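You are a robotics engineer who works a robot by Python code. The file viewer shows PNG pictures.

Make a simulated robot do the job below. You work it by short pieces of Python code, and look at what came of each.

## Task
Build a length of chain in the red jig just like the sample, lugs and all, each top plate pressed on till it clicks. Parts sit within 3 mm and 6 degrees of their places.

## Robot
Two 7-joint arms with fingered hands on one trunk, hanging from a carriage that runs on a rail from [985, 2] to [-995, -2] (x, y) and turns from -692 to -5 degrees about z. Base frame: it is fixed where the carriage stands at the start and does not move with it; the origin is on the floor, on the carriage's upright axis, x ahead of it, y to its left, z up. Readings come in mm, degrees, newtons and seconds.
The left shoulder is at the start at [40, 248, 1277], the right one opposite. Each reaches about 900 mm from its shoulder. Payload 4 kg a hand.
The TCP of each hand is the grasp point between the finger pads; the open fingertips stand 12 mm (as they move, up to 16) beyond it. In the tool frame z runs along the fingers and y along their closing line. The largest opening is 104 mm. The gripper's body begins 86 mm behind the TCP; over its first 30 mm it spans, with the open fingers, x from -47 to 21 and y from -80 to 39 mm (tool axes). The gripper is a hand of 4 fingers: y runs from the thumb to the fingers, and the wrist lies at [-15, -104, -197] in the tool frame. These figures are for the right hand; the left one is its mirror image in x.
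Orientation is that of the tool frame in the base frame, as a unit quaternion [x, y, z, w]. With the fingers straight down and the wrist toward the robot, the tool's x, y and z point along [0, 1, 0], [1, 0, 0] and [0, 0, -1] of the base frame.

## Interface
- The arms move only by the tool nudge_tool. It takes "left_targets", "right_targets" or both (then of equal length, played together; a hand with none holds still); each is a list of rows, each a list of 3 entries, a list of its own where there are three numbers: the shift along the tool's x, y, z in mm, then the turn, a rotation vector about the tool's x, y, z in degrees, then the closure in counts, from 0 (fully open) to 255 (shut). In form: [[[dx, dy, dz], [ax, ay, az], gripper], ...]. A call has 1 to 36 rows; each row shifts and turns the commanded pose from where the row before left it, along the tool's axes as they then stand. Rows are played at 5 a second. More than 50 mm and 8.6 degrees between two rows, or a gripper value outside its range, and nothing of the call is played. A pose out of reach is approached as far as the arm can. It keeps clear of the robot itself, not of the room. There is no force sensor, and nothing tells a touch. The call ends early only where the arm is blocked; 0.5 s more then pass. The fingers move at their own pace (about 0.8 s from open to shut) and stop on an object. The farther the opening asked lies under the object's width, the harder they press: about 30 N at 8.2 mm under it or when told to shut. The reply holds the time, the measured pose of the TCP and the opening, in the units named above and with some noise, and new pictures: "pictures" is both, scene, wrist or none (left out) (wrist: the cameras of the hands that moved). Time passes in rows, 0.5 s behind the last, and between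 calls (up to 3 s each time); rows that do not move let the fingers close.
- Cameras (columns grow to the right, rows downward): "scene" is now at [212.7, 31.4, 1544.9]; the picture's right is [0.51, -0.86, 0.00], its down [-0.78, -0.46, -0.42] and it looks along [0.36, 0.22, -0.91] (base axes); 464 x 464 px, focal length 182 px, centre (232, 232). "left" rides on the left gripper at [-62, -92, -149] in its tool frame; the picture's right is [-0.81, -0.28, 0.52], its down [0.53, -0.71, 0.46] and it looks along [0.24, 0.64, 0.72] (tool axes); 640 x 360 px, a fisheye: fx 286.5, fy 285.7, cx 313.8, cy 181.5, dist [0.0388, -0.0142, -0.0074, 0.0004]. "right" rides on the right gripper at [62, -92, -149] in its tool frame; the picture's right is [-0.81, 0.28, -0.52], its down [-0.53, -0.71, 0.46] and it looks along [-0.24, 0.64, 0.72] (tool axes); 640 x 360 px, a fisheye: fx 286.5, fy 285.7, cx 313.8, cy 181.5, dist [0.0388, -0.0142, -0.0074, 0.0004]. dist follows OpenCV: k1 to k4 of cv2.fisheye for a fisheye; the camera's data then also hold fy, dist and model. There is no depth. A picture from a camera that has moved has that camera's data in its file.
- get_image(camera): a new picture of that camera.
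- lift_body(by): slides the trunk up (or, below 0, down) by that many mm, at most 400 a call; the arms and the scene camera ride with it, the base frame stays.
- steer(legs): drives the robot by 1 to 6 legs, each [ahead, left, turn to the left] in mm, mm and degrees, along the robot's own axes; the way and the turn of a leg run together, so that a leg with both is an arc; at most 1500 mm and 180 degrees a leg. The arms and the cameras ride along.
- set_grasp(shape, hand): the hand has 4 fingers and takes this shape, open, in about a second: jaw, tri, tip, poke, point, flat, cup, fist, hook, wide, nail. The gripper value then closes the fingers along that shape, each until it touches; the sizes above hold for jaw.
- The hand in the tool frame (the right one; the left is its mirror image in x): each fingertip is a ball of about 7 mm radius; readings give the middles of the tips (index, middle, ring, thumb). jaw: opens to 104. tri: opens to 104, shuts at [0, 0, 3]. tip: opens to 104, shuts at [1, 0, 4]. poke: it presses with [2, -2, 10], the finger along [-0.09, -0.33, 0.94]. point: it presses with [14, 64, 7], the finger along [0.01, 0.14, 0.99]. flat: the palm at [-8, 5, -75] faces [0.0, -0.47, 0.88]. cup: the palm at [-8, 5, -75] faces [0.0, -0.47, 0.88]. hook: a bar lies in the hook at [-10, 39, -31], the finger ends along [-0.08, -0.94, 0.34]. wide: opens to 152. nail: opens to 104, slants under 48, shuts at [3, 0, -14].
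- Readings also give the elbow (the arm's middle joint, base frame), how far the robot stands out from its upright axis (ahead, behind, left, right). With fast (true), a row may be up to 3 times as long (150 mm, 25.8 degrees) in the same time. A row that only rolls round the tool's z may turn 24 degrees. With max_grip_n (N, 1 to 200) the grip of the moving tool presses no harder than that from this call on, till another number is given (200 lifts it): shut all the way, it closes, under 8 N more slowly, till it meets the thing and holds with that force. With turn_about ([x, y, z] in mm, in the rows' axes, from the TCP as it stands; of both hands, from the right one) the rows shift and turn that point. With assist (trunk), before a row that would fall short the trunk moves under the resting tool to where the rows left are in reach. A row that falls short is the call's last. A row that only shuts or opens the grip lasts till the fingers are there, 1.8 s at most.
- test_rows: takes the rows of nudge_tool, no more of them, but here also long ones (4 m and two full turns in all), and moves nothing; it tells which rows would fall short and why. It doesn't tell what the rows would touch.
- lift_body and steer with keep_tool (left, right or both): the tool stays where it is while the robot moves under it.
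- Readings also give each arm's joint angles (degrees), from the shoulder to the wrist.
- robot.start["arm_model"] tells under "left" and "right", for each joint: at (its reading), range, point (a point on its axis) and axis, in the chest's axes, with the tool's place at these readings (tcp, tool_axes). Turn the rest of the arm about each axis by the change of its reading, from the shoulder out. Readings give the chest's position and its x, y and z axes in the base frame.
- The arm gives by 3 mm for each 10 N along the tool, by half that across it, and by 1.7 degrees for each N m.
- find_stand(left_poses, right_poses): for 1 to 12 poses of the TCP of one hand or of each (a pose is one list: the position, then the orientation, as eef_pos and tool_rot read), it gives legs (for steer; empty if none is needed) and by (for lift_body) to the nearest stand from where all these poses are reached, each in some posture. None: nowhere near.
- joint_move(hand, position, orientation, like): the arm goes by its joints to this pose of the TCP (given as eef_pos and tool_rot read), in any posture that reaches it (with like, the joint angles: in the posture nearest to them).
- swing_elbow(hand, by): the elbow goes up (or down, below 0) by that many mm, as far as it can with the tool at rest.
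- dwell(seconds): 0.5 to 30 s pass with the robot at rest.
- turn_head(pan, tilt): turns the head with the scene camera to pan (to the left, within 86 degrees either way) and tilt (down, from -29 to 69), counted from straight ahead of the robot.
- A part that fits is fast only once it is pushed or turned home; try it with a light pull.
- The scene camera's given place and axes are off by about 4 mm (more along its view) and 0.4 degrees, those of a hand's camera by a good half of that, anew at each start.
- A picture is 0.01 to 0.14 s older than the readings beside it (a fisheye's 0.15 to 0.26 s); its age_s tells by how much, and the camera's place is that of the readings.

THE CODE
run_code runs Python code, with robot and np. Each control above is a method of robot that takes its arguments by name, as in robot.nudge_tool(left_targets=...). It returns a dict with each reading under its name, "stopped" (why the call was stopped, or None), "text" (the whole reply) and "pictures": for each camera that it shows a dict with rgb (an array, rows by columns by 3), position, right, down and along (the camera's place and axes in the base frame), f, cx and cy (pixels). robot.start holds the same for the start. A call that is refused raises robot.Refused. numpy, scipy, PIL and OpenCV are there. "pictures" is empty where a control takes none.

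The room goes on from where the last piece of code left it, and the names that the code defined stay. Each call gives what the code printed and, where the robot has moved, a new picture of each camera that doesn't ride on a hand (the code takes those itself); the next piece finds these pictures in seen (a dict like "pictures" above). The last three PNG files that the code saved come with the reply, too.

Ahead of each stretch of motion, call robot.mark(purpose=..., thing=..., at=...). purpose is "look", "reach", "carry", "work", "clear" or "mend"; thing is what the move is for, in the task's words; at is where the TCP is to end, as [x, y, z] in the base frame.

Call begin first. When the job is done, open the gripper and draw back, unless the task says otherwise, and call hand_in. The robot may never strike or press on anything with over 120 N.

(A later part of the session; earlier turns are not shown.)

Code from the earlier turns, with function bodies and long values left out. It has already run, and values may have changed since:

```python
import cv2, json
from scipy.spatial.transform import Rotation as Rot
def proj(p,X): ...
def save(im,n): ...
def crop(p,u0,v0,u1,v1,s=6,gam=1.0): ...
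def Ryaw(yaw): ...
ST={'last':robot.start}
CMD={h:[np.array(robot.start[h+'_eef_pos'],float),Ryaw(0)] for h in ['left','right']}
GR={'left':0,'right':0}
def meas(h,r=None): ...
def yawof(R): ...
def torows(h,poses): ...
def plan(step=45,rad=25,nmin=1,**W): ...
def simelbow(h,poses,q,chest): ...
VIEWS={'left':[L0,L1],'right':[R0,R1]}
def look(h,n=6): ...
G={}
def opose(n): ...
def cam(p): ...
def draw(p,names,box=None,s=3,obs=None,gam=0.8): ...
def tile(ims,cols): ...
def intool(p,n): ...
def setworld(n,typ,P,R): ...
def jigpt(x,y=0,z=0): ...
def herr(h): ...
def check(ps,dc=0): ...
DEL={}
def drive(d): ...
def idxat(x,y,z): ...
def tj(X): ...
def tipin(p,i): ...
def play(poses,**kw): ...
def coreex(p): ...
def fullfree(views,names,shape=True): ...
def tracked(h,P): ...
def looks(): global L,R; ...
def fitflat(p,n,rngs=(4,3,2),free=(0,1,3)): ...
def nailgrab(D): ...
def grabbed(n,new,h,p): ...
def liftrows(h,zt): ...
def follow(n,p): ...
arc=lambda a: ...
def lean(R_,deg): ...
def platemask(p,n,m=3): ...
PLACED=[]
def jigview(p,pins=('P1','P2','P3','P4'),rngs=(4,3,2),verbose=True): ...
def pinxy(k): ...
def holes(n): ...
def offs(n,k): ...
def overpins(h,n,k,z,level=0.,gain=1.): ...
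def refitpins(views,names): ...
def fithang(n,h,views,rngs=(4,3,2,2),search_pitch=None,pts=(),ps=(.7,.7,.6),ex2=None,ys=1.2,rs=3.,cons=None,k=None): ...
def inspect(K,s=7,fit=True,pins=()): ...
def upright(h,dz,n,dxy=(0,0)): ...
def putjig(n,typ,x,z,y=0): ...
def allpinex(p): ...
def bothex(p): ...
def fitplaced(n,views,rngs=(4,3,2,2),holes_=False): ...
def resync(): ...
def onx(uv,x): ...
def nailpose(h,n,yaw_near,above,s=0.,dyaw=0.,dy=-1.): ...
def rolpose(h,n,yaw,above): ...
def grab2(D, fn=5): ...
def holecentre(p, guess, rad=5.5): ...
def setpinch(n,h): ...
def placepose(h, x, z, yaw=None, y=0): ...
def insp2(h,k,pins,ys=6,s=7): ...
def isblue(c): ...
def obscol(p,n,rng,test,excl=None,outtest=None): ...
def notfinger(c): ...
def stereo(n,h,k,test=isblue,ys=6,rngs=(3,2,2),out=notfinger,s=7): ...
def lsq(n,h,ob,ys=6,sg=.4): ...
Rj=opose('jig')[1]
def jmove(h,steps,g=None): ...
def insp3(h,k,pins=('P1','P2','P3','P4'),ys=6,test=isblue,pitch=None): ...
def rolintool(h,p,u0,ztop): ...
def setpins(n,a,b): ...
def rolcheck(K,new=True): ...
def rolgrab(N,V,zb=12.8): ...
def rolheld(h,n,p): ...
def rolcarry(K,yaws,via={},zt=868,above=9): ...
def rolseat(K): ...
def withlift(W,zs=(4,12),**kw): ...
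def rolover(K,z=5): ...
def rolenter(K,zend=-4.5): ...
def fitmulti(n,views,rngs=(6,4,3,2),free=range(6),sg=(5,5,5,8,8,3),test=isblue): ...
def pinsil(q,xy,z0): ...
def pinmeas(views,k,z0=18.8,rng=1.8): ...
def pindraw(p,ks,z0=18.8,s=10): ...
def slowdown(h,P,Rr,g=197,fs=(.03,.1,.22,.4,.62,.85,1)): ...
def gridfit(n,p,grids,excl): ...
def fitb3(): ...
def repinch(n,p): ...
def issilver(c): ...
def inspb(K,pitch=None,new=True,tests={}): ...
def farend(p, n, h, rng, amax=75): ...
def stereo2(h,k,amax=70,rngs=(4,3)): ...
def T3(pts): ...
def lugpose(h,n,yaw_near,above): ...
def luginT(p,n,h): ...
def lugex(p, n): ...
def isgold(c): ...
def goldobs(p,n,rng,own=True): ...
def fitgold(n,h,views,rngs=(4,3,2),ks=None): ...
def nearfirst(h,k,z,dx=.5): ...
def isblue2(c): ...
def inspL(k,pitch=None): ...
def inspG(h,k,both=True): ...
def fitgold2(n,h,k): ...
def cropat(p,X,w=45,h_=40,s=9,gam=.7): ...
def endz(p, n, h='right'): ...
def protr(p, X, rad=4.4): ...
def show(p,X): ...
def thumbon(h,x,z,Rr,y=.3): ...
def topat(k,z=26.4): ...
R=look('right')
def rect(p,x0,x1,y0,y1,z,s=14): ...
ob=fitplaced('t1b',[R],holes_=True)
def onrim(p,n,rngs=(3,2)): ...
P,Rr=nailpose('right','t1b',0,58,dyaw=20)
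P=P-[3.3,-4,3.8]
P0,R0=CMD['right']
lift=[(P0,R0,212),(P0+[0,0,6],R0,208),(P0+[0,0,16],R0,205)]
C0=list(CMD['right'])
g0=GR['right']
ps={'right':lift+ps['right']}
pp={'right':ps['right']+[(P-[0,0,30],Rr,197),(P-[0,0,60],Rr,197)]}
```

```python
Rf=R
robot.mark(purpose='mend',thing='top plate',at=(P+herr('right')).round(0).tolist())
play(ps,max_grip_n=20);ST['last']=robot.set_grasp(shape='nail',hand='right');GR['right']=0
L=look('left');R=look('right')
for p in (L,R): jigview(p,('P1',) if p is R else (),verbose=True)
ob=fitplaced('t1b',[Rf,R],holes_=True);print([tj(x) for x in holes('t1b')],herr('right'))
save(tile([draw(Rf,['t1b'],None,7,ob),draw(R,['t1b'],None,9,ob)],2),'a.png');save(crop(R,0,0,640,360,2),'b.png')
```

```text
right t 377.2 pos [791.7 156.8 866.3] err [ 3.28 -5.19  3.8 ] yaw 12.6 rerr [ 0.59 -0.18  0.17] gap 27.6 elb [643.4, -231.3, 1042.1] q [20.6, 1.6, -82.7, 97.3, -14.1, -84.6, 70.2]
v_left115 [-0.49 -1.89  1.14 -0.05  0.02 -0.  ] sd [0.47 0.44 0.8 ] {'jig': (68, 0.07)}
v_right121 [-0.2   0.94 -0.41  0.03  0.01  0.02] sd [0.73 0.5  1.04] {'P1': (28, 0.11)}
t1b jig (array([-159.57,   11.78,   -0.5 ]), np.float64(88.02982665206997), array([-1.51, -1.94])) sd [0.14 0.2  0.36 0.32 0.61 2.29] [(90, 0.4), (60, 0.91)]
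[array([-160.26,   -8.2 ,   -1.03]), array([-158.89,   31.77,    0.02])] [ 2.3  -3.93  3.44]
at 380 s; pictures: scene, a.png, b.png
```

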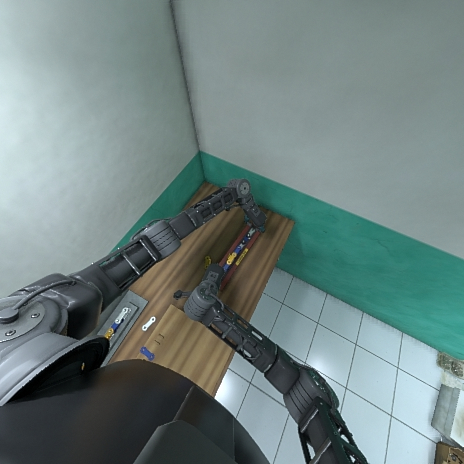

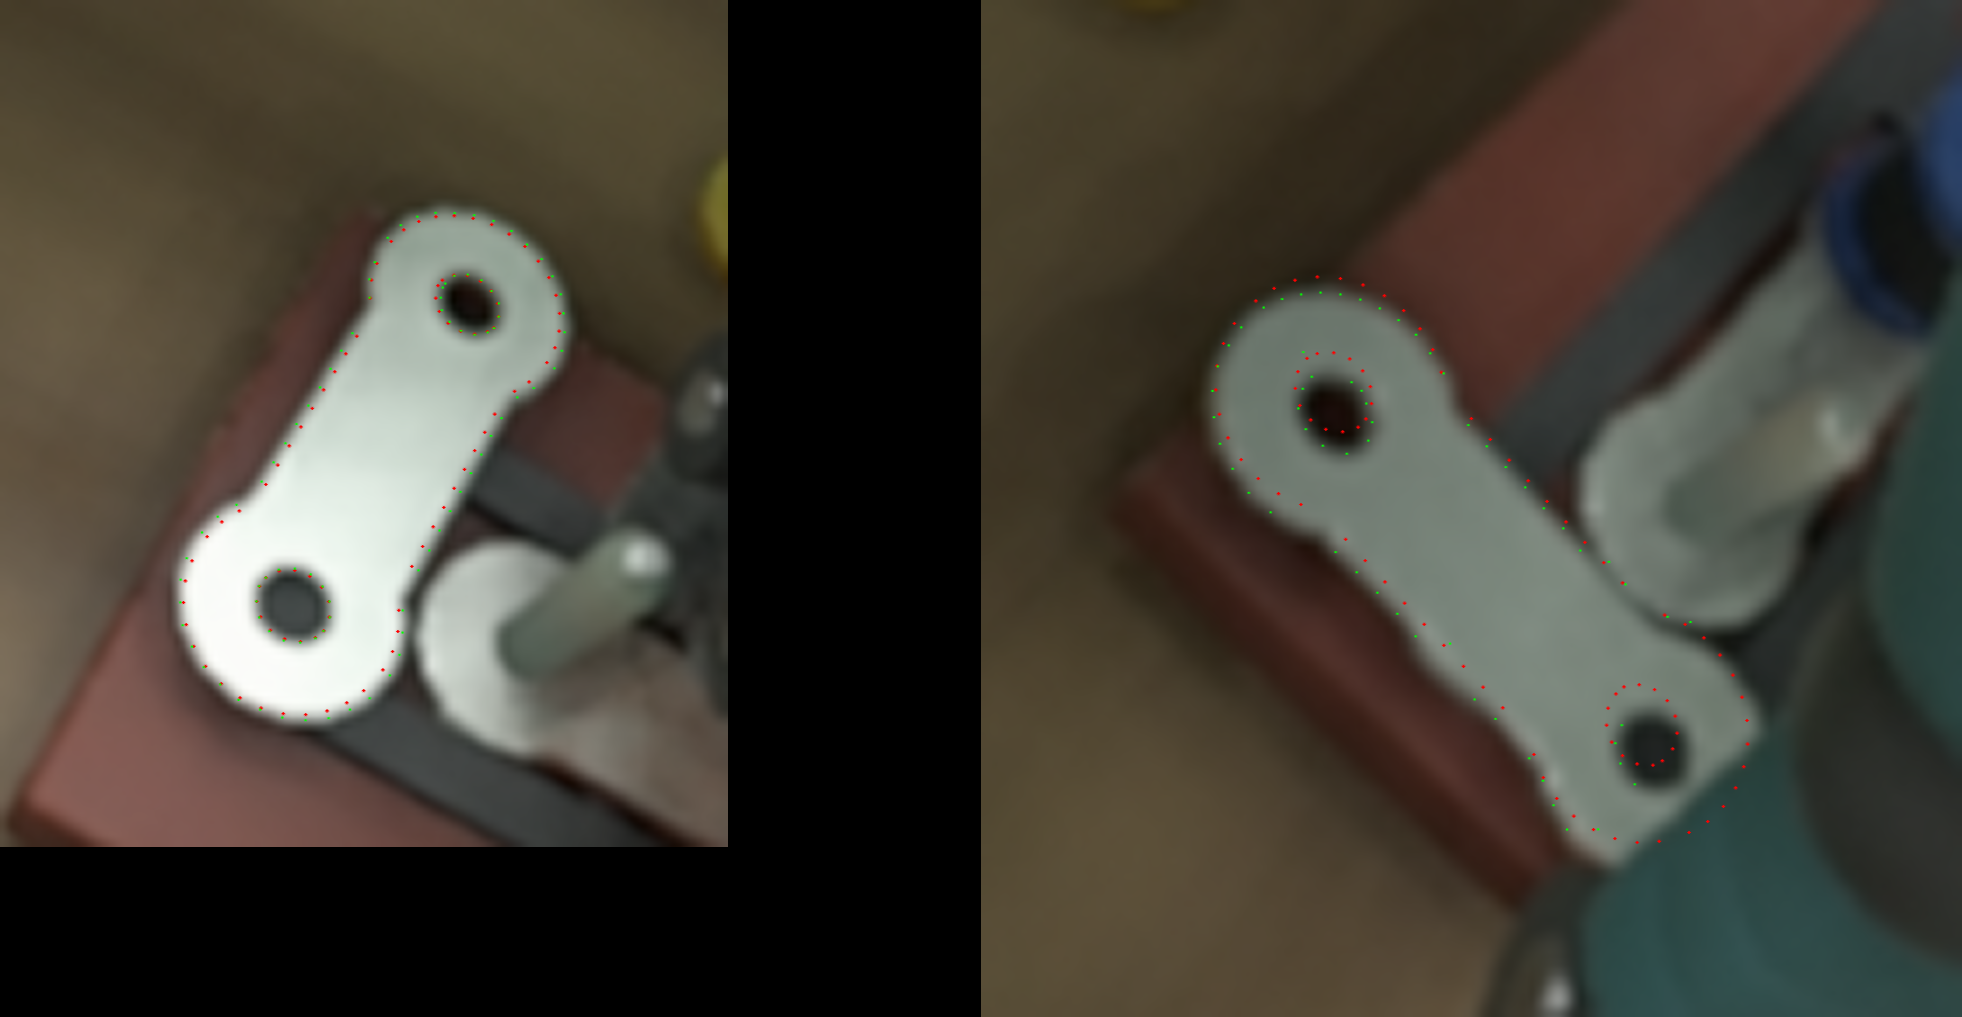

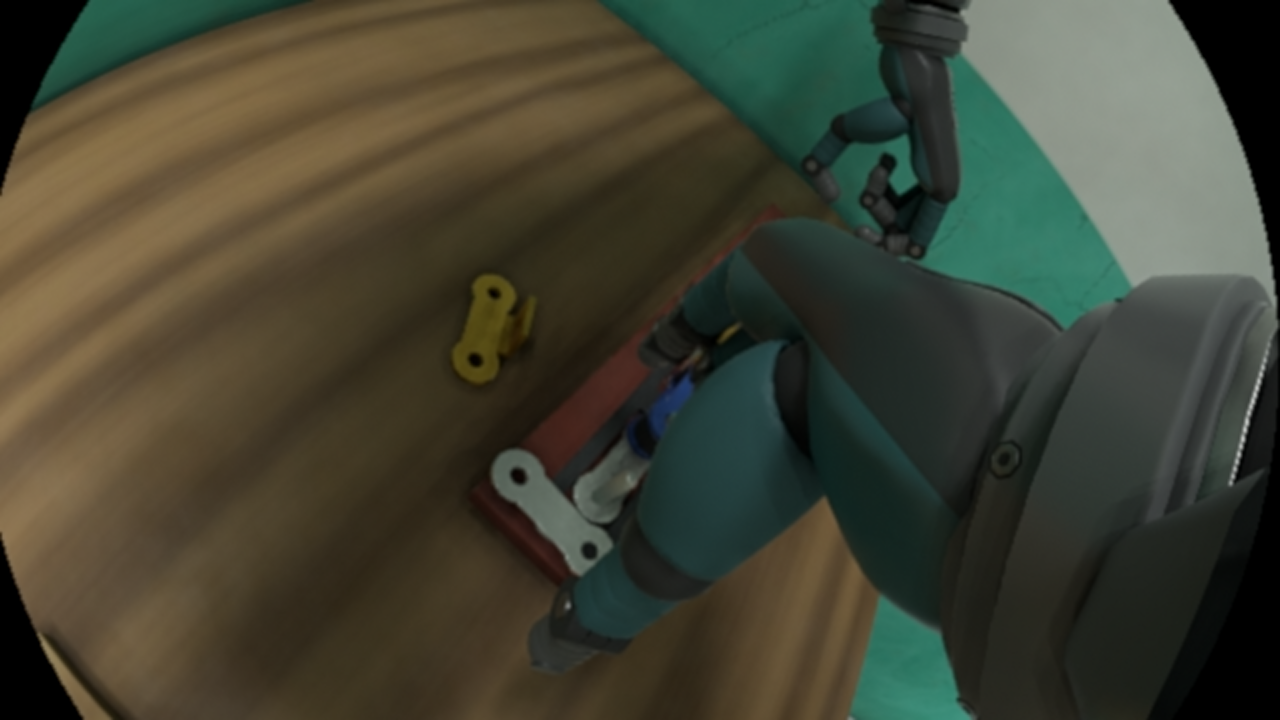

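```python
def tooldots(p,h,box,s,pts):
    q=cam(p);P_,Rt=meas(h,p['rd']);im=crop(p,*box,s,.6).copy()
    for X,c in pts:
        u=proj(q,P_+Rt@np.array(X,float));cv2.circle(im,(int((u[0]-box[0]+.5)*s),int((u[1]-box[1]+.5)*s)),3,c,-1)
    return im
tips=R['rd']['left_fingertips'];print(tips,R['rd']['right_fingertips'])
pts=[(t,(255,0,0)) for t in tips]+[([10,y,z],(0,255,255)) for y in range(-20,61,10) for z in range(-60,1,10)]
a=tooldots(R,'left',(392,40,492,140),9,pts)
pr=VIEWS['right'][115]
cands=[p for p in VIEWS['left'] if p['rd'].get('right_shape')=='nail' and np.linalg.norm(meas('right',p['rd'])[0]-p['position'])<330]
print([(p['id'],round(yawof(meas('right',p['rd'])[1])),round(yawof(p['meas'][1])),np.linalg.norm(meas('right',p['rd'])[0]-p['position']).round(),p['rd']['right_finger_gap']) for p in cands])
save(a,'a.png')
```

```text
[[-2.4, 19.2, -13.5], [9.7, -4.1, -47.1], [25.1, -6.9, -55.2], [-2.9, -18.6, -15.4]] [[1.1, 55.7, 2.5], [-8.9, -2.2, -42.8], [-25.3, -7.9, -56.0], [-0.5, -58.2, 1.8]]
Traceback (most recent call last):
  File "code208", line 10, in <module>
    cands=[p for p in VIEWS['left'] if p['rd'].get('right_shape')=='nail' and np.linalg.norm(meas('right',p['rd'])[0]-p['position'])<330]
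                                       ~^^^^^^
KeyError: 'rd'
at 380 s; pictures: none, as the robot has not moved
```

```python
cands=[p for p in VIEWS['left'] if 'rd' in p and p['rd'].get('right_shape')=='nail' and np.linalg.norm(meas('right',p['rd'])[0]-p['position'])<330]
print([(p['id'],round(yawof(meas('right',p['rd'])[1])),round(yawof(p['meas'][1])),float(np.linalg.norm(meas('right',p['rd'])[0]-p['position']).round()),p['rd']['right_finger_gap']) for p in cands])
save(a,'a.png');print(L['rd']['right_fingertips'])
save(crop(L,440,0,640,180,6,.7),'b.png')
```

```text
[(2, 14, -8, 214.0, 33.3), (3, 15, -10, 219.0, 23.7), (4, 15, -10, 219.0, 23.8), (5, 15, -10, 216.0, 23.8), (6, 15, -10, 216.0, 12.7), (7, 15, -10, 217.0, 11.3), (8, 85, -95, 201.0, 0.0), (9, 85, -99, 176.0, 0.0), (10, 85, -97, 171.0, 0.0), (11, 85, -97, 196.0, 0.0), (12, 85, -97, 215.0, 26.2), (13, 85, -97, 216.0, 26.2), (14, 81, -97, 223.0, 12.7), (15, 87, -97, 229.0, 7.0), (16, 87, -97, 227.0, 24.5), (17, 85, -97, 230.0, 2.1), (18, 85, -97, 230.0, 2.1), (19, 85, -97, 199.0, 19.2), (31, 84, -22, 245.0, 23.3), (32, 85, -22, 230.0, 23.3), (33, 85, -22, 230.0, 12.5), (34, 85, -22, 235.0, 11.0), (35, 85, -22, 237.0, 24.2), (36, 85, -22, 227.0, 12.0), (37, 85, -94, 211.0, 11.0), (38, 83, -94, 222.0, 11.0), (39, 83, -94, 216.0, 11.0), (40, 85, -93, 218.0, 11.0), (41, 84, -93, 221.0, 10.5), (42, 84, -93, 213.0, 10.4), (43, 83, -93, 198.0, 3.1), (44, 83, -93, 198.0, 3.1), (45, 83, -93, 196.0, 24.1), (46, -22, -26, 317.0, 24.1), (47, -41, -26, 308.0, 24.1), (48, -41, -26, 310.0, 14.1), (49, -41, -26, 312.0, 12.8), (50, 81, -93, 210.0, 12.7), (51, 82, -93, 214.0, 12.7), (52, 81, -93, 222.0, 12.4), (53, 81, -93, 224.0, 12.3), (54, 81, -90, 201.0, 22.3), (55, 81, -90, 192.0, 22.3), (56, 81, -90, 210.0, 22.3), (68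, 92, -45, 176.0, 97.2), (69, 102, -44, 187.0, 25.1), (70, 102, -44, 184.0, 13.1), (71, 102, -44, 187.0, 12.3), (72, 85, -91, 213.0, 12.3), (73, 87, -91, 223.0, 12.3), (74, 87, -91, 234.0, 12.3), (75, 87, -91, 237.0, 12.2), (76, 87, -80, 183.0, 22.3), (77, 87, -80, 172.0, 22.3), (78, 87, -80, 188.0, 22.3), (79, 42, -28, 291.0, 22.3), (80, 52, -28, 295.0, 22.3), (81, 52, -28, 294.0, 14.0), (82, 52, -28, 295.0, 14.3), (83, 52, -27, 294.0, 14.3), (84, 52, -28, 298.0, 11.9), (85, 52, -3, 256.0, 11.9), (86, 52, -3, 254.0, 11.9), (87, 52, -3, 271.0, 12.0), (88, 86, -94, 223.0, 12.0), (89, 87, -94, 217.0, 12.0), (90, 88, -94, 223.0, 11.8), (91, 88, -94, 208.0, 23.5), (92, 56, 9, 312.0, 23.5), (115, 13, -97, 284.0, 96.1)]
[[1.1, 55.7, 2.5], [-8.9, -2.2, -42.8], [-25.3, -7.9, -56.0], [-0.5, -58.2, 1.8]]
at 380 s; pictures: a.png, b.png
```

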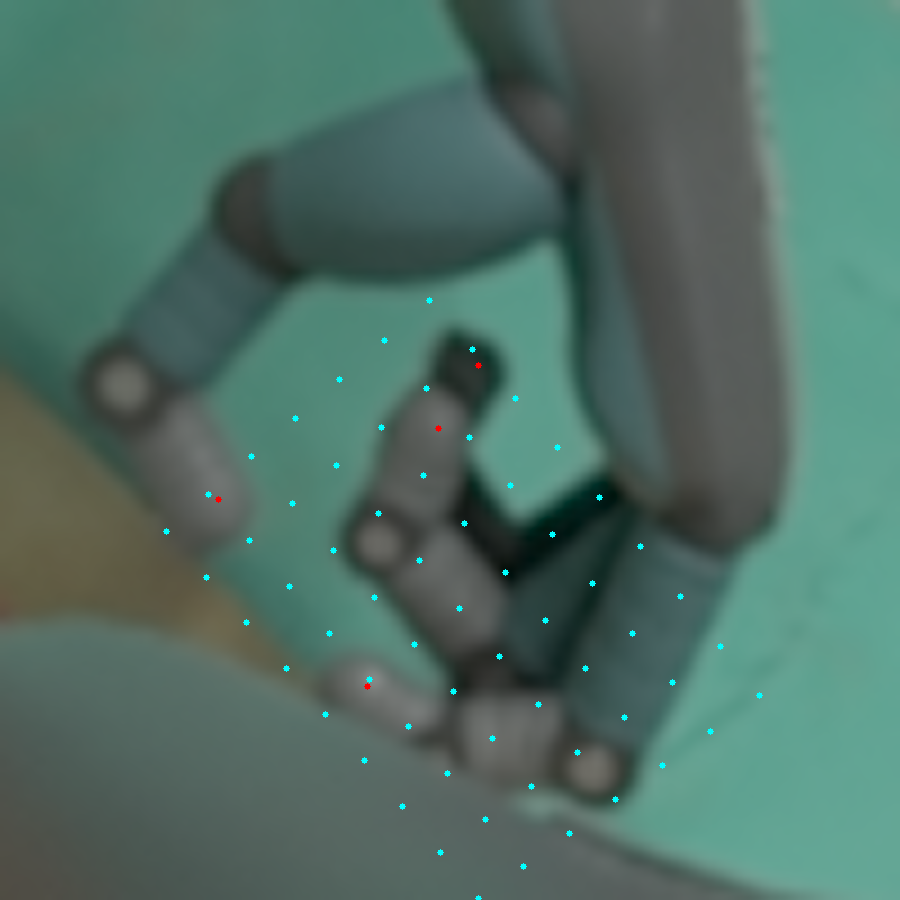

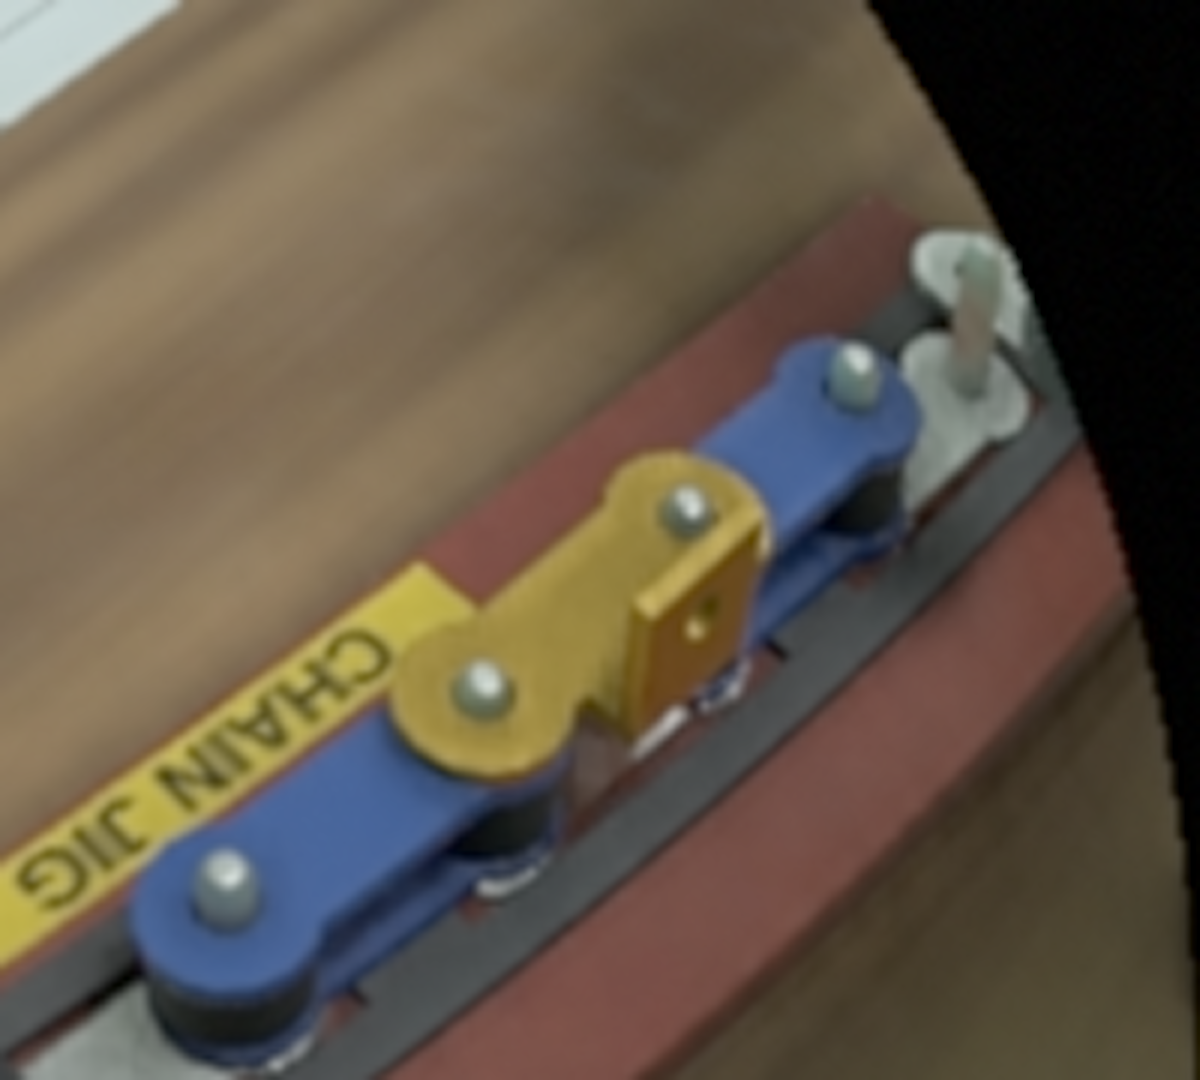

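```python
G['t1b'][:2]=jigpt(-160,10)[:2];G['t1b'][3]=82.4;onrim(R,'t1b',(4,3,2));print(tj(opose('t1b')[0]))
P0,R0=CMD['right']
Pn,Rn=nailpose('right','t1b',180,58,dyaw=20);Pn=Pn-herr('right');print(Pn,yawof(Rn),P0)
n=8;a0=yawof(R0);a1=yawof(Rn)%360
rows=[(P0,Ryaw(a0+(a1-a0)*(i+1)/n),197) for i in range(n)]+[(Pn-[0,0,z],Rn,197) for z in (20,40,60)]
check({'right':rows})
E,q=simelbow('right',rows,np.array(ST['last']['right_joint angles']),np.array(ST['last']['chest position']));print(E)
print(robot.test_rows(right_targets=torows('right',rows))['text'])
```

```text
t1b [787.48 157.39 816.    82.19   0.     0.  ] 68 0.18
[-162.33   10.41    2.3 ]
[783.4  160.33 862.86] -167.814548620873 [788.42 161.99 862.5 ]
left q [ 45.  12. -36.  44.  70. -78. -89.] elb [775.0, 298.0, 1136.0] max elbow y 298.0 ikerr 0.0
right q [  46.  -23.  -90.   36.   80.  -92. -130.] elb [735.0, -91.0, 1145.0] max elbow y -91.0 ikerr 1.2
rows 11 clear [119. 119. 115. 107.  89.  57.  18. -14.  -0.  13.  28.]
right hand would fall short: row 11 (row 11: the arm would meet the robot's body; short by 21.0 mm and 0.0 degrees; the last pose is in reach with the trunk moved by -100.0 mm; with assist the robot looks for a place from which the rows are in reach)
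[([678.0, -261.0, 1055.0], np.float64(0.0)), ([715.0, -285.0, 1080.0], np.float64(0.0)), ([753.0, -291.0, 1112.0], np.float64(0.0)), ([771.0, -279.0, 1128.0], np.float64(0.0)), ([776.0, -250.0, 1131.0], np.float64(0.0)), ([780.0, -209.0, 1140.0], np.float64(0.0)), ([780.0, -162.0, 1154.0], np.float64(0.0)), ([772.0, -116.0, 1170.0], np.float64(0.0)), ([764.0, -112.0, 1163.0], np.float64(0.0)), ([754.0, -101.0, 1159.0], np.float64(0.0)), ([735.0, -91.0, 1145.0], np.float64(1.2))]
right hand would fall short: row 11 (row 11: the arm would meet the robot's body; short by 21.0 mm and 0.0 degrees; the last pose is in reach with the trunk moved by -100.0 mm; with assist the robot looks for a place from which the rows are in reach)
right fingertips at the last pose, as now bent (base frame): [[733.0, 143.0, 803.0], [789.0, 166.0, 853.0], [788.0, 182.0, 863.0], [845.0, 169.0, 805.0]]
at 382 s; pictures: scene
```

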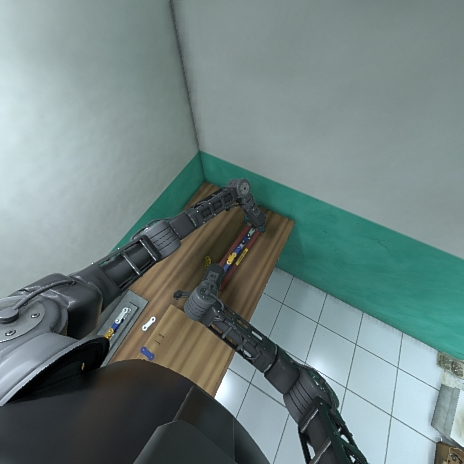

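```python
G['t1b'][:2]=jigpt(-161,10.3)[:2]
Pl,Rl=nailpose('left','t1b',0,72,dyaw=20);Pl=Pl-herr('left');print(Pl,yawof(Rl))
D_=240
P0=CMD['left'][0]
ps=plan(step=40,rad=20,left=[(P0+[-8,3,22],Ryaw(-85),197),(Pl+[D_,0,0],Rl,197)],right=[(np.array([795,70,875.]),Ryaw(80),197)])
check(ps)
ext={'left':ps['left']+[(Pl+[D_,0,-z],Rl,197) for z in (25,50,73)],'right':ps['right']+[ps['right'][-1]]*3};check(ext)
```

```text
[790.54 165.84 883.76] 12.185451379127016
left q [  7.   6. -19.  99. -12. -72.  33.] elb [597.0, 276.0, 1027.0] max elbow y 356.0 ikerr 0.0
right q [ 47.  29. -93. 111.  41. -45.   9.] elb [746.0, -379.0, 1141.0] max elbow y -233.0 ikerr 0.0
rows 15 clear [104. 114. 127. 129. 117. 107.  98.  91.  87.  84.  80.  79.  76.  70.  68.]
every row is in reach
left q [  6.   6. -20.  88. -14. -61.  37.] elb [592.0, 273.0, 1026.0] max elbow y 356.0 ikerr 0.0
right q [ 47.  29. -93. 111.  41. -45.   9.] elb [746.0, -379.0, 1141.0] max elbow y -233.0 ikerr 0.0
rows 18 clear [104. 114. 127. 129. 117. 107.  98.  91.  87.  84.  80.  79.  76.  70.  68.  55.  45.  36.]
every row is in reach
at 385 s; pictures: scene
```

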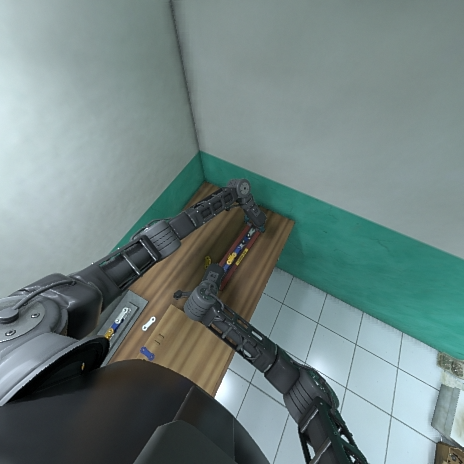

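```python
ps=plan(step=40,rad=20,left=[(P0+[-8,3,22],Ryaw(-85),197),(Pl+[D_,0,0],Rl,197)],right=[(np.array([795,62,875.]),Ryaw(80),197)])
robot.mark(purpose='mend',thing='top plate',at=(Pl+herr('left')).round(0).tolist())
play(ps,max_grip_n=20);drive(-D_);looks()
for p in (L,R): jigview(p,('P1',),verbose=True)
save(tile([crop(L,0,0,640,360,2),crop(R,0,0,640,360,2)],1),'a.png');print(herr('left'),herr('right'))
```

```text
left t 388.9 pos [1030.3  165.   881.1] err [-0.24 -0.84 -2.66] yaw 12.3 rerr [ 0.14 -0.56  0.15] gap 22.9 elb [608.4, 305.6, 1034.4] q [7.2, 13.0, -22.8, 100.7, -8.7, -72.8, 40.3]
right t 388.9 pos [800.   58.5 878.3] err [ 5.  -3.5  3.3] yaw 80.2 rerr [ 0.44 -0.27  0.24] gap 24.3 elb [741.1, -389.7, 1151.1] q [48.4, 29.7, -94.2, 111.0, 43.1, -44.0, 5.8]
chest [254.2, -0.2, 1347.5] [596.0, 94.0, 379.0, 445.0]
left t 390.9 pos [793.9 166.6 880.9] err [-0.35 -1.04 -2.86] yaw 12.5 rerr [ 0.2  -0.3   0.12] gap 22.9 elb [371.3, 308.2, 1035.1] q [7.2, 13.0, -22.8, 100.7, -8.6, -72.8, 40.1]
right t 390.9 pos [564.2  59.7 878.9] err [ 5.13 -3.28  3.9 ] yaw 80.5 rerr [ 0.44 -0.27  0.28] gap 24.1 elb [506.0, -388.1, 1146.7] q [48.4, 29.7, -94.2, 111.0, 43.1, -44.0, 5.9]
v_left116 [-1.03  1.07  0.67  0.03  0.01 -0.05] sd [0.51 0.42 0.7 ] {'jig': (70, 0.11), 'P1': (33, 0.36)}
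v_right122 [0. 0. 0. 0. 0. 0.] sd [1.2 1.2 1.2] {}
[-1.48 -1.24 -2.17] [ 3.94 -2.98  3.34]
at 391 s; pictures: scene, a.png
```

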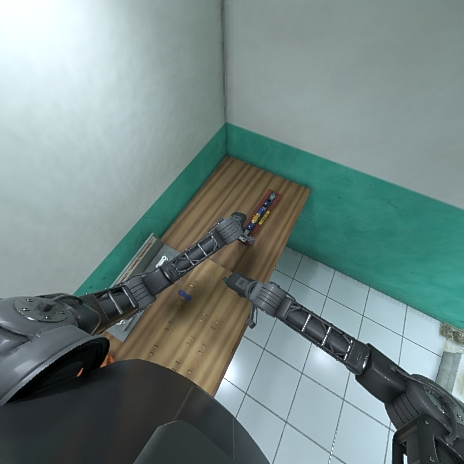

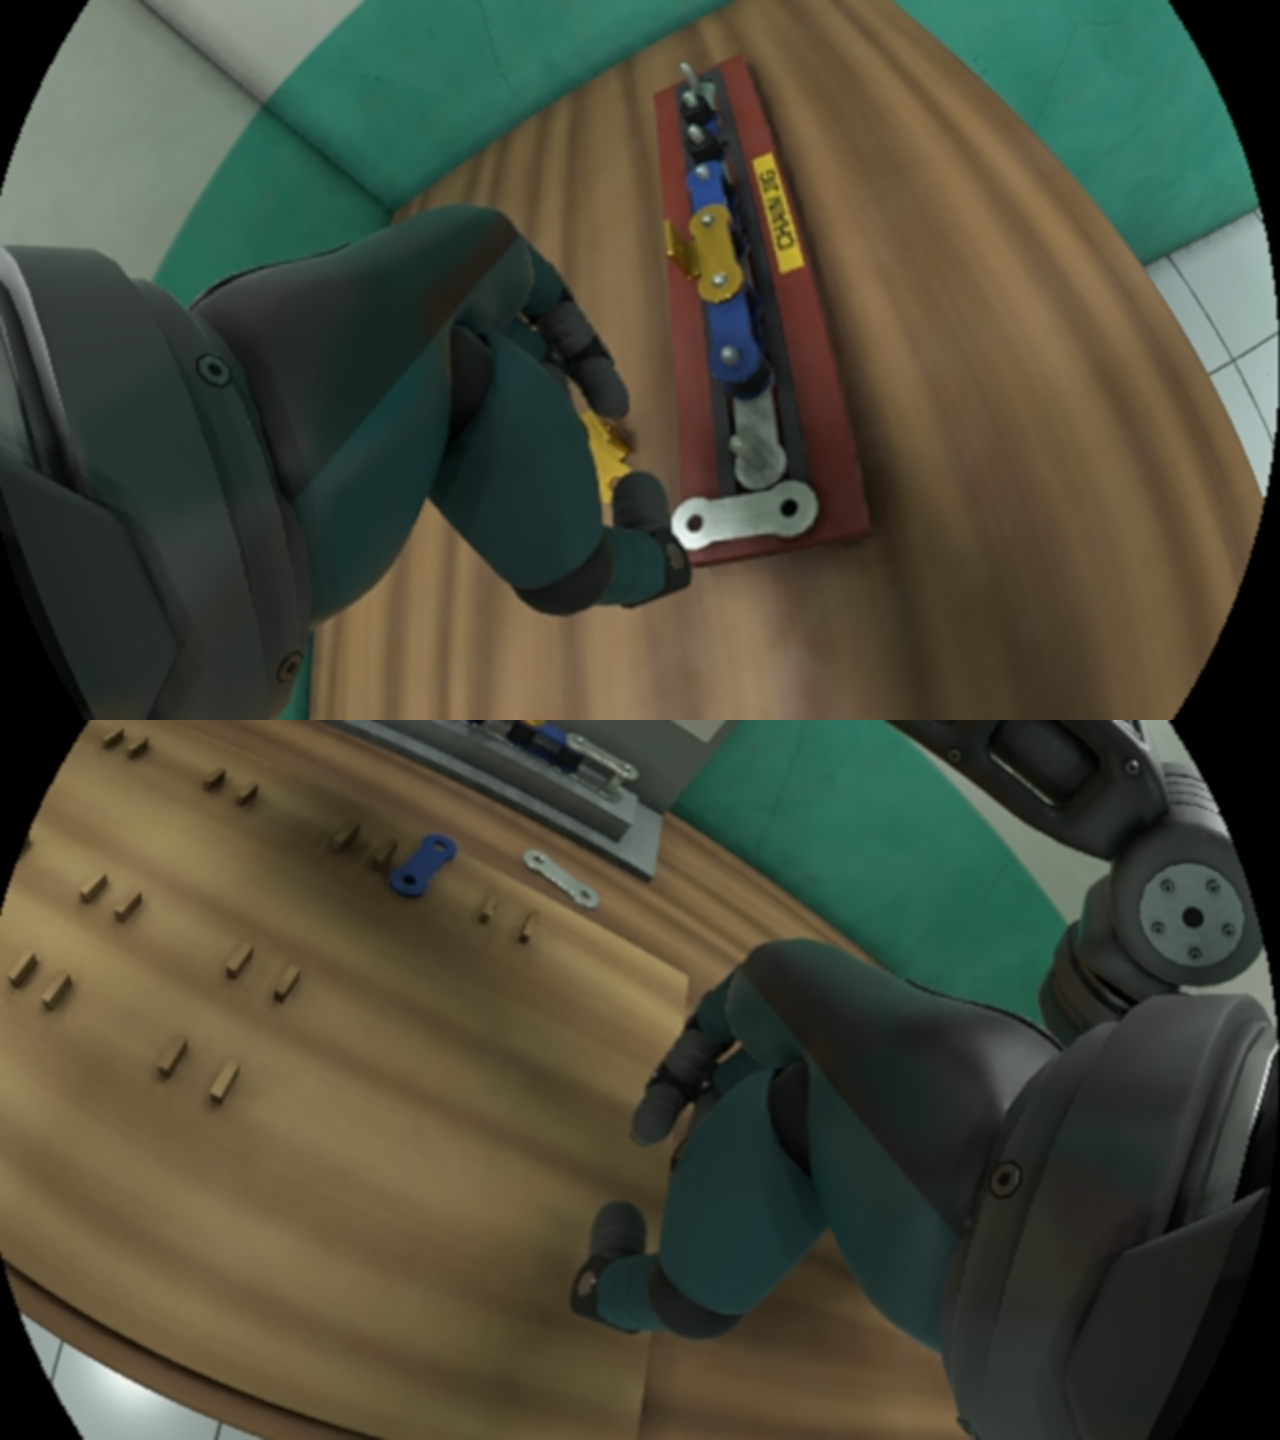

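```python
L116=L
o=onrim(L,'t1b',(4,3,2));print(tj(opose('t1b')[0]));g1=G['t1b'].copy()
ob=fitplaced('t1b',[Rf,L],holes_=True);print([tj(x) for x in holes('t1b')]);g2_=G['t1b'].copy()
save(tile([draw(Rf,['t1b'],None,7,ob),draw(L,['t1b'],None,9,ob)],2),'a.png')
G['t1b'][:]=g1
pinmeas([L],0,z0=4)
```

```text
t1b [789.41 156.81 816.    82.27   0.     0.  ] 84 0.16
[-160.36   10.01    2.3 ]
t1b jig (array([-159.93,   10.45,    1.62]), np.float64(87.75389258637057), array([-1.1 , -1.79])) sd [0.15 0.24 0.49 0.26 0.57 2.18] [(90, 0.31), (82, 0.25)]
[array([-160.71,   -9.53,    1.23]), array([-159.14,   30.43,    2.  ])]
pin 0 model [-140.5    0.7] seen [[-138.7, 1.3], [-138.7, 1.3]] [0.27]
at 391 s; pictures: none, as the robot has not moved
```

```python
G['t1b'][:2]=jigpt(-160.2,10.2)[:2]
P,Rr=nailpose('left','t1b',0,8,dyaw=21);P=tracked('left',P)
ps={'left':slowdown('left',P,Rr,197,fs=(.1,.3,.52,.72,.88,1))}
robot.mark(purpose='mend',thing='top plate',at=(P+herr('left')).round(0).tolist())
play(ps,max_grip_n=5);looks();jigview(L,('P1',));o=onrim(L,'t1b');c,sk=intool(L,'t1b');print('intool',c-DEL['left'],sk,'tips',tipin(L,0),tipin(L,3),herr('left'))
save(draw(L,['t1b','P1'],[270,130,430,300],7,[o]),'a.png')
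```

```text
left t 393.2 pos [792.8 161.2 816.3] err [ 1.01 -0.94 -3.17] yaw 13.5 rerr [ 0.29 -0.37  0.22] gap 22.9 elb [368.6, 303.0, 1032.8] q [6.9, 12.5, -25.9, 90.7, -11.8, -63.9, 46.2]
v_left117 [-0.98 -0.88  0.82 -0.01  0.03 -0.07] sd [0.51 0.37 0.58] {'jig': (54, 0.11), 'P1': (32, 0.18)}
t1b [788.97 156.9  816.    82.03   0.     0.  ] 46 0.31
intool [-2.48 -1.31  1.21] 21.456022262261058 tips [-141.49   16.67   17.15] [-177.16    4.1    18.8 ] [-1.7  -1.75 -2.23]
at 394 s; pictures: scene, a.png
```

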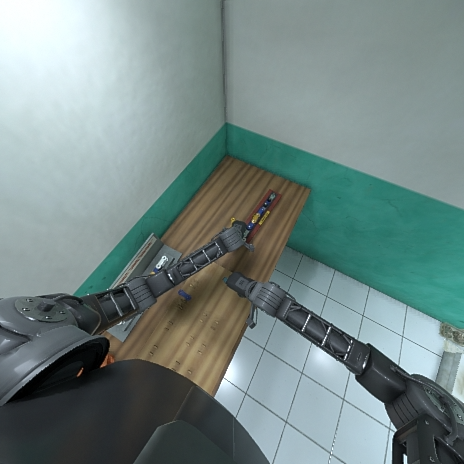

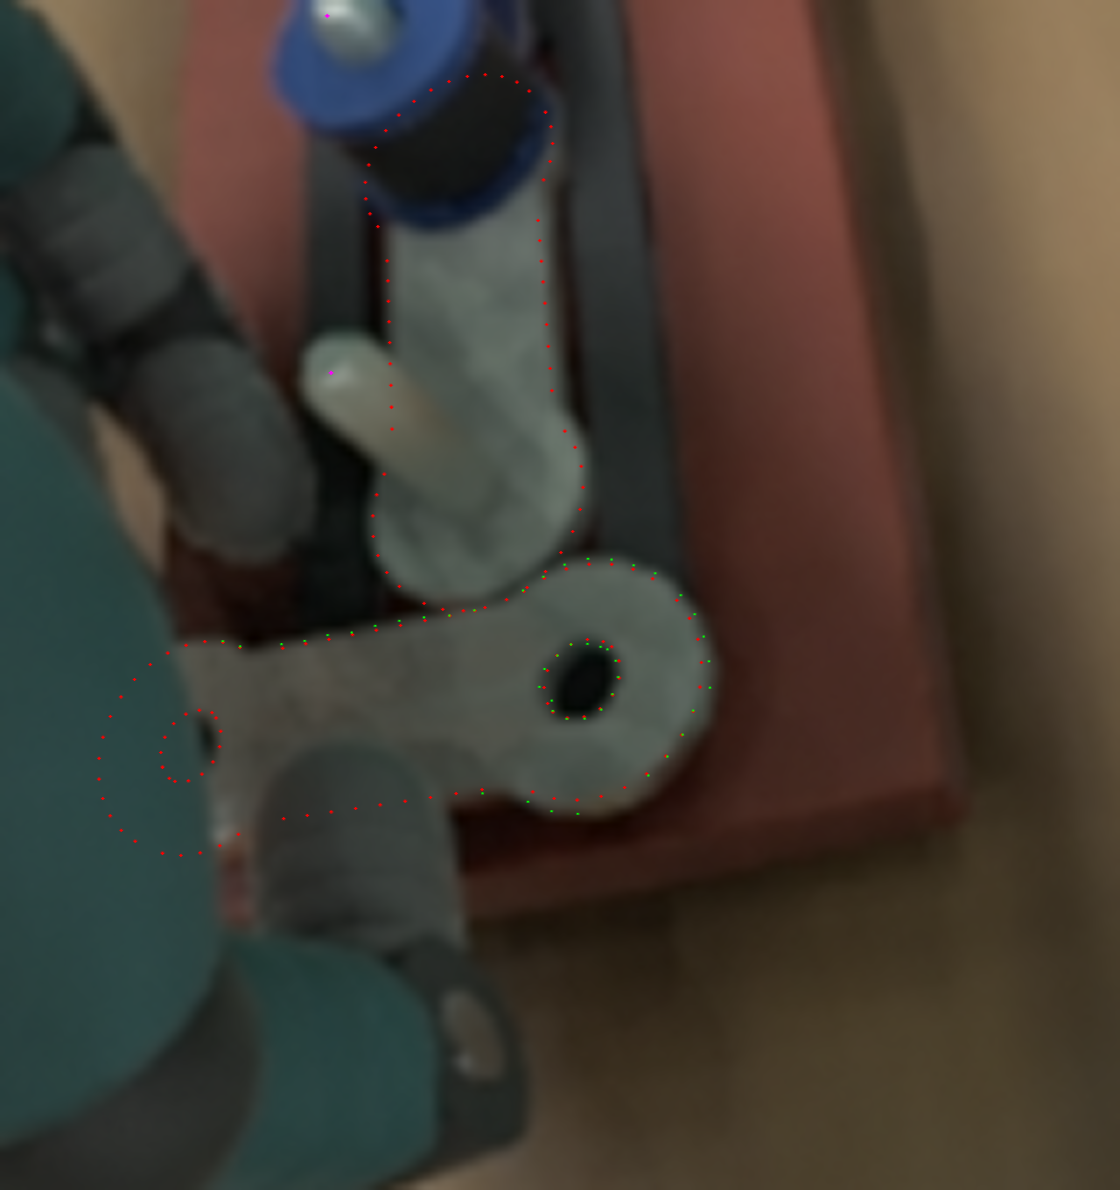

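```python
Lpre=L
robot.mark(purpose='mend',thing='top plate',at=(CMD['left'][0]+herr('left')-[0,0,8]).round(0).tolist())
grab2({'left':([0.4,-0.3,7.9],1.2)})
jigview(L,('P1',));print('tips',tipin(L,0),tipin(L,3),herr('left'))
save(tile([crop(Lpre,270,130,430,300,6,.8),crop(L,270,130,430,300,6,.8)],2),'a.png')
```

```text
left t 395.6 pos [791.7 162.  810.9] err [ 0.29 -0.46  0.53] yaw 13.3 rerr [ 0.04 -0.32  0.06] gap 11.3 elb [366.9, 304.1, 1031.5] q [6.7, 12.5, -25.9, 90.0, -11.9, -62.9, 46.4]
[(8.4, [[-3.4, 9.1, -14.2], [9.6, -3.6, -55.0], [24.3, -5.8, -62.4], [-2.4, -11.8, -16.8]])]
v_left118 [-1.13  0.2   0.18  0.01  0.07 -0.07] sd [0.66 0.35 0.6 ] {'jig': (56, 0.13), 'P1': (25, 0.54)}
tips [-150.32   13.45   11.22] [-170.47    7.74   13.65] [-0.77 -1.15  0.29]
at 396 s; pictures: scene, a.png
```

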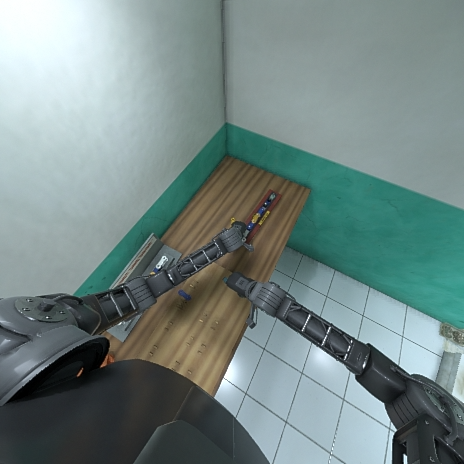

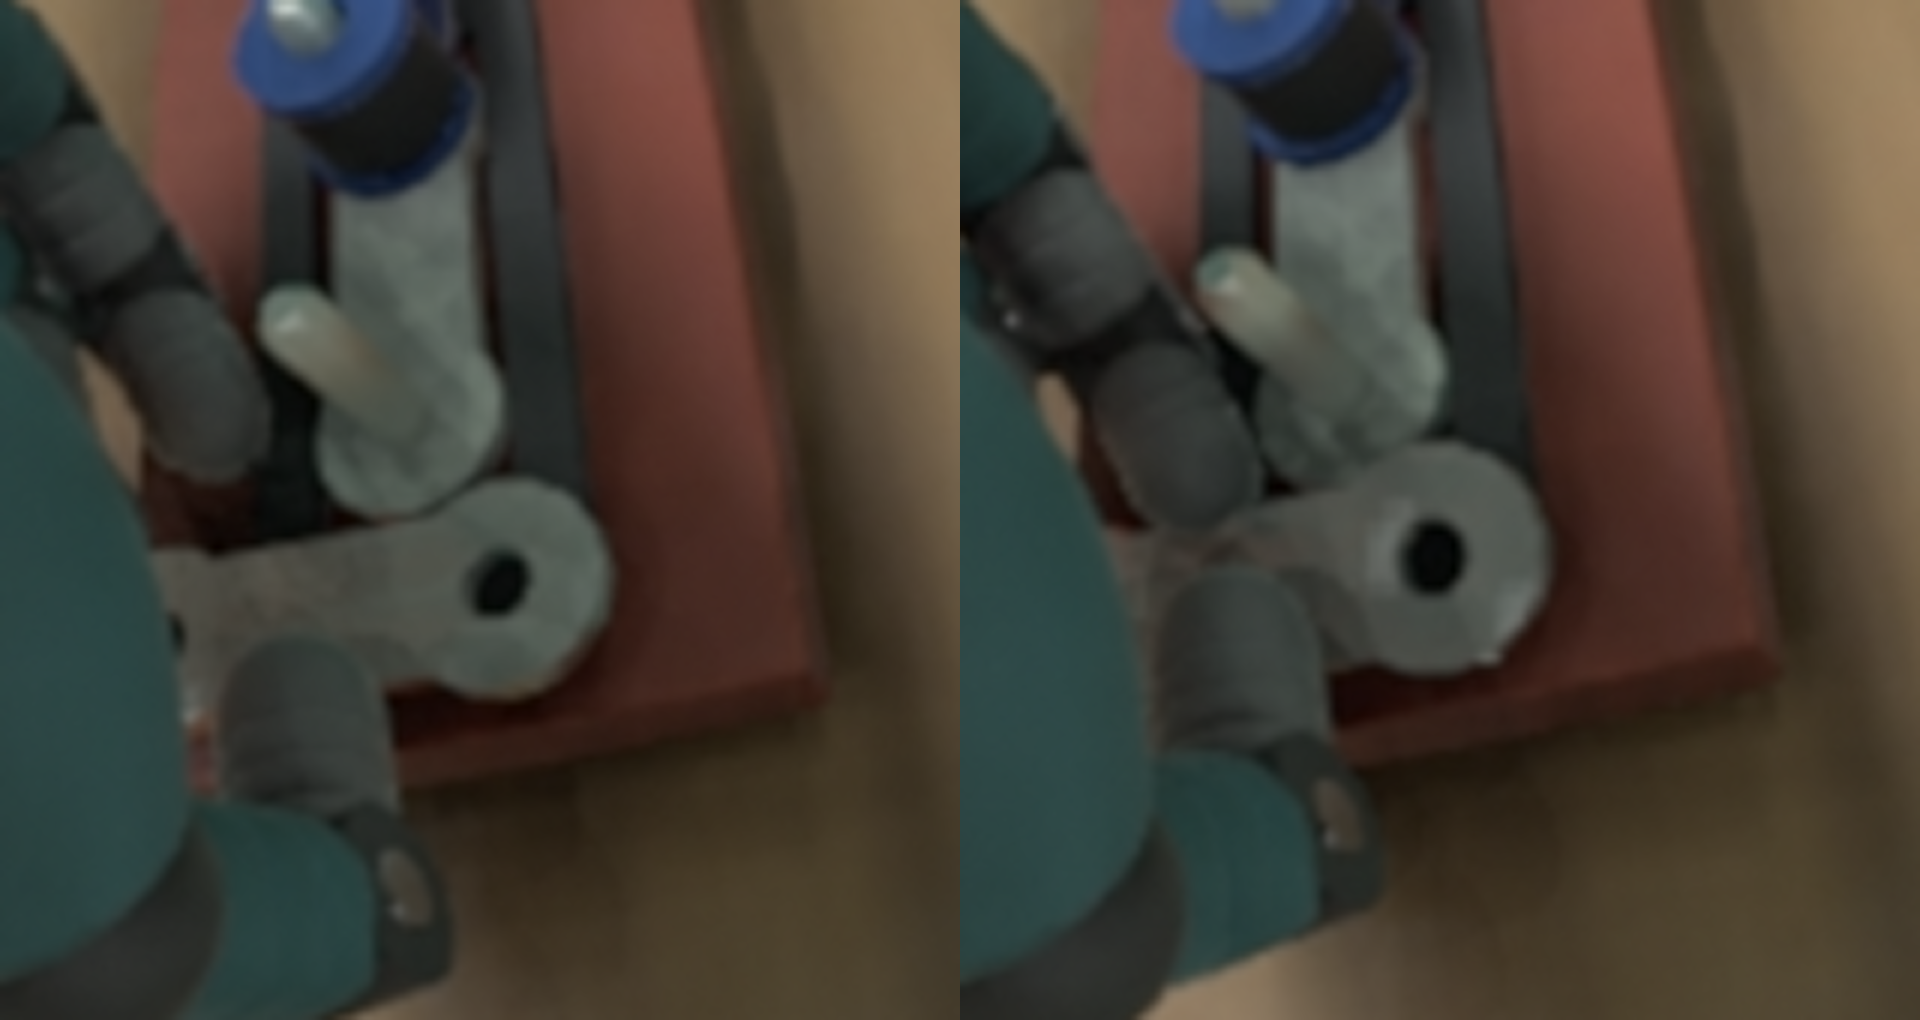

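```python
La=L;looks();jigview(L,(),verbose=True);print(L['rd']['left_fingertips'],'tips',tipin(L,0),tipin(L,3),herr('left'))
setworld('hL','top',*opose('t1b'))
for roll in (0,):
    ob=fitplaced('hL',[L],holes_=True,rngs=(6,4,3,2))
print(G['hL'])
save(tile([crop(L,270,130,430,300,6,.8),draw(L,['hL'],[270,130,430,300],6,ob)],2),'a.png')
```

```text
v_left119 [ 0.12  0.45 -0.29  0.01  0.05 -0.06] sd [0.93 0.36 0.71] {'jig': (54, 0.09)}
[[-3.4, 8.7, -12.6], [9.3, -3.6, -57.6], [24.5, -5.8, -64.0], [-1.4, -11.4, -17.5]] tips [-148.96   13.4     9.73] [-168.69    8.87   14.44] [ 0.97 -1.24  0.4 ]
hL jig (array([-163.79,    6.77,    9.99]), np.float64(87.36503587226201), array([ 3.73, -6.89])) sd [1.07 0.94 1.94 1.98 3.34 2.88] [(41, 0.24)]
[785.71 153.89 823.69  82.2    3.73  -6.89]
at 397 s; pictures: scene, a.png
```

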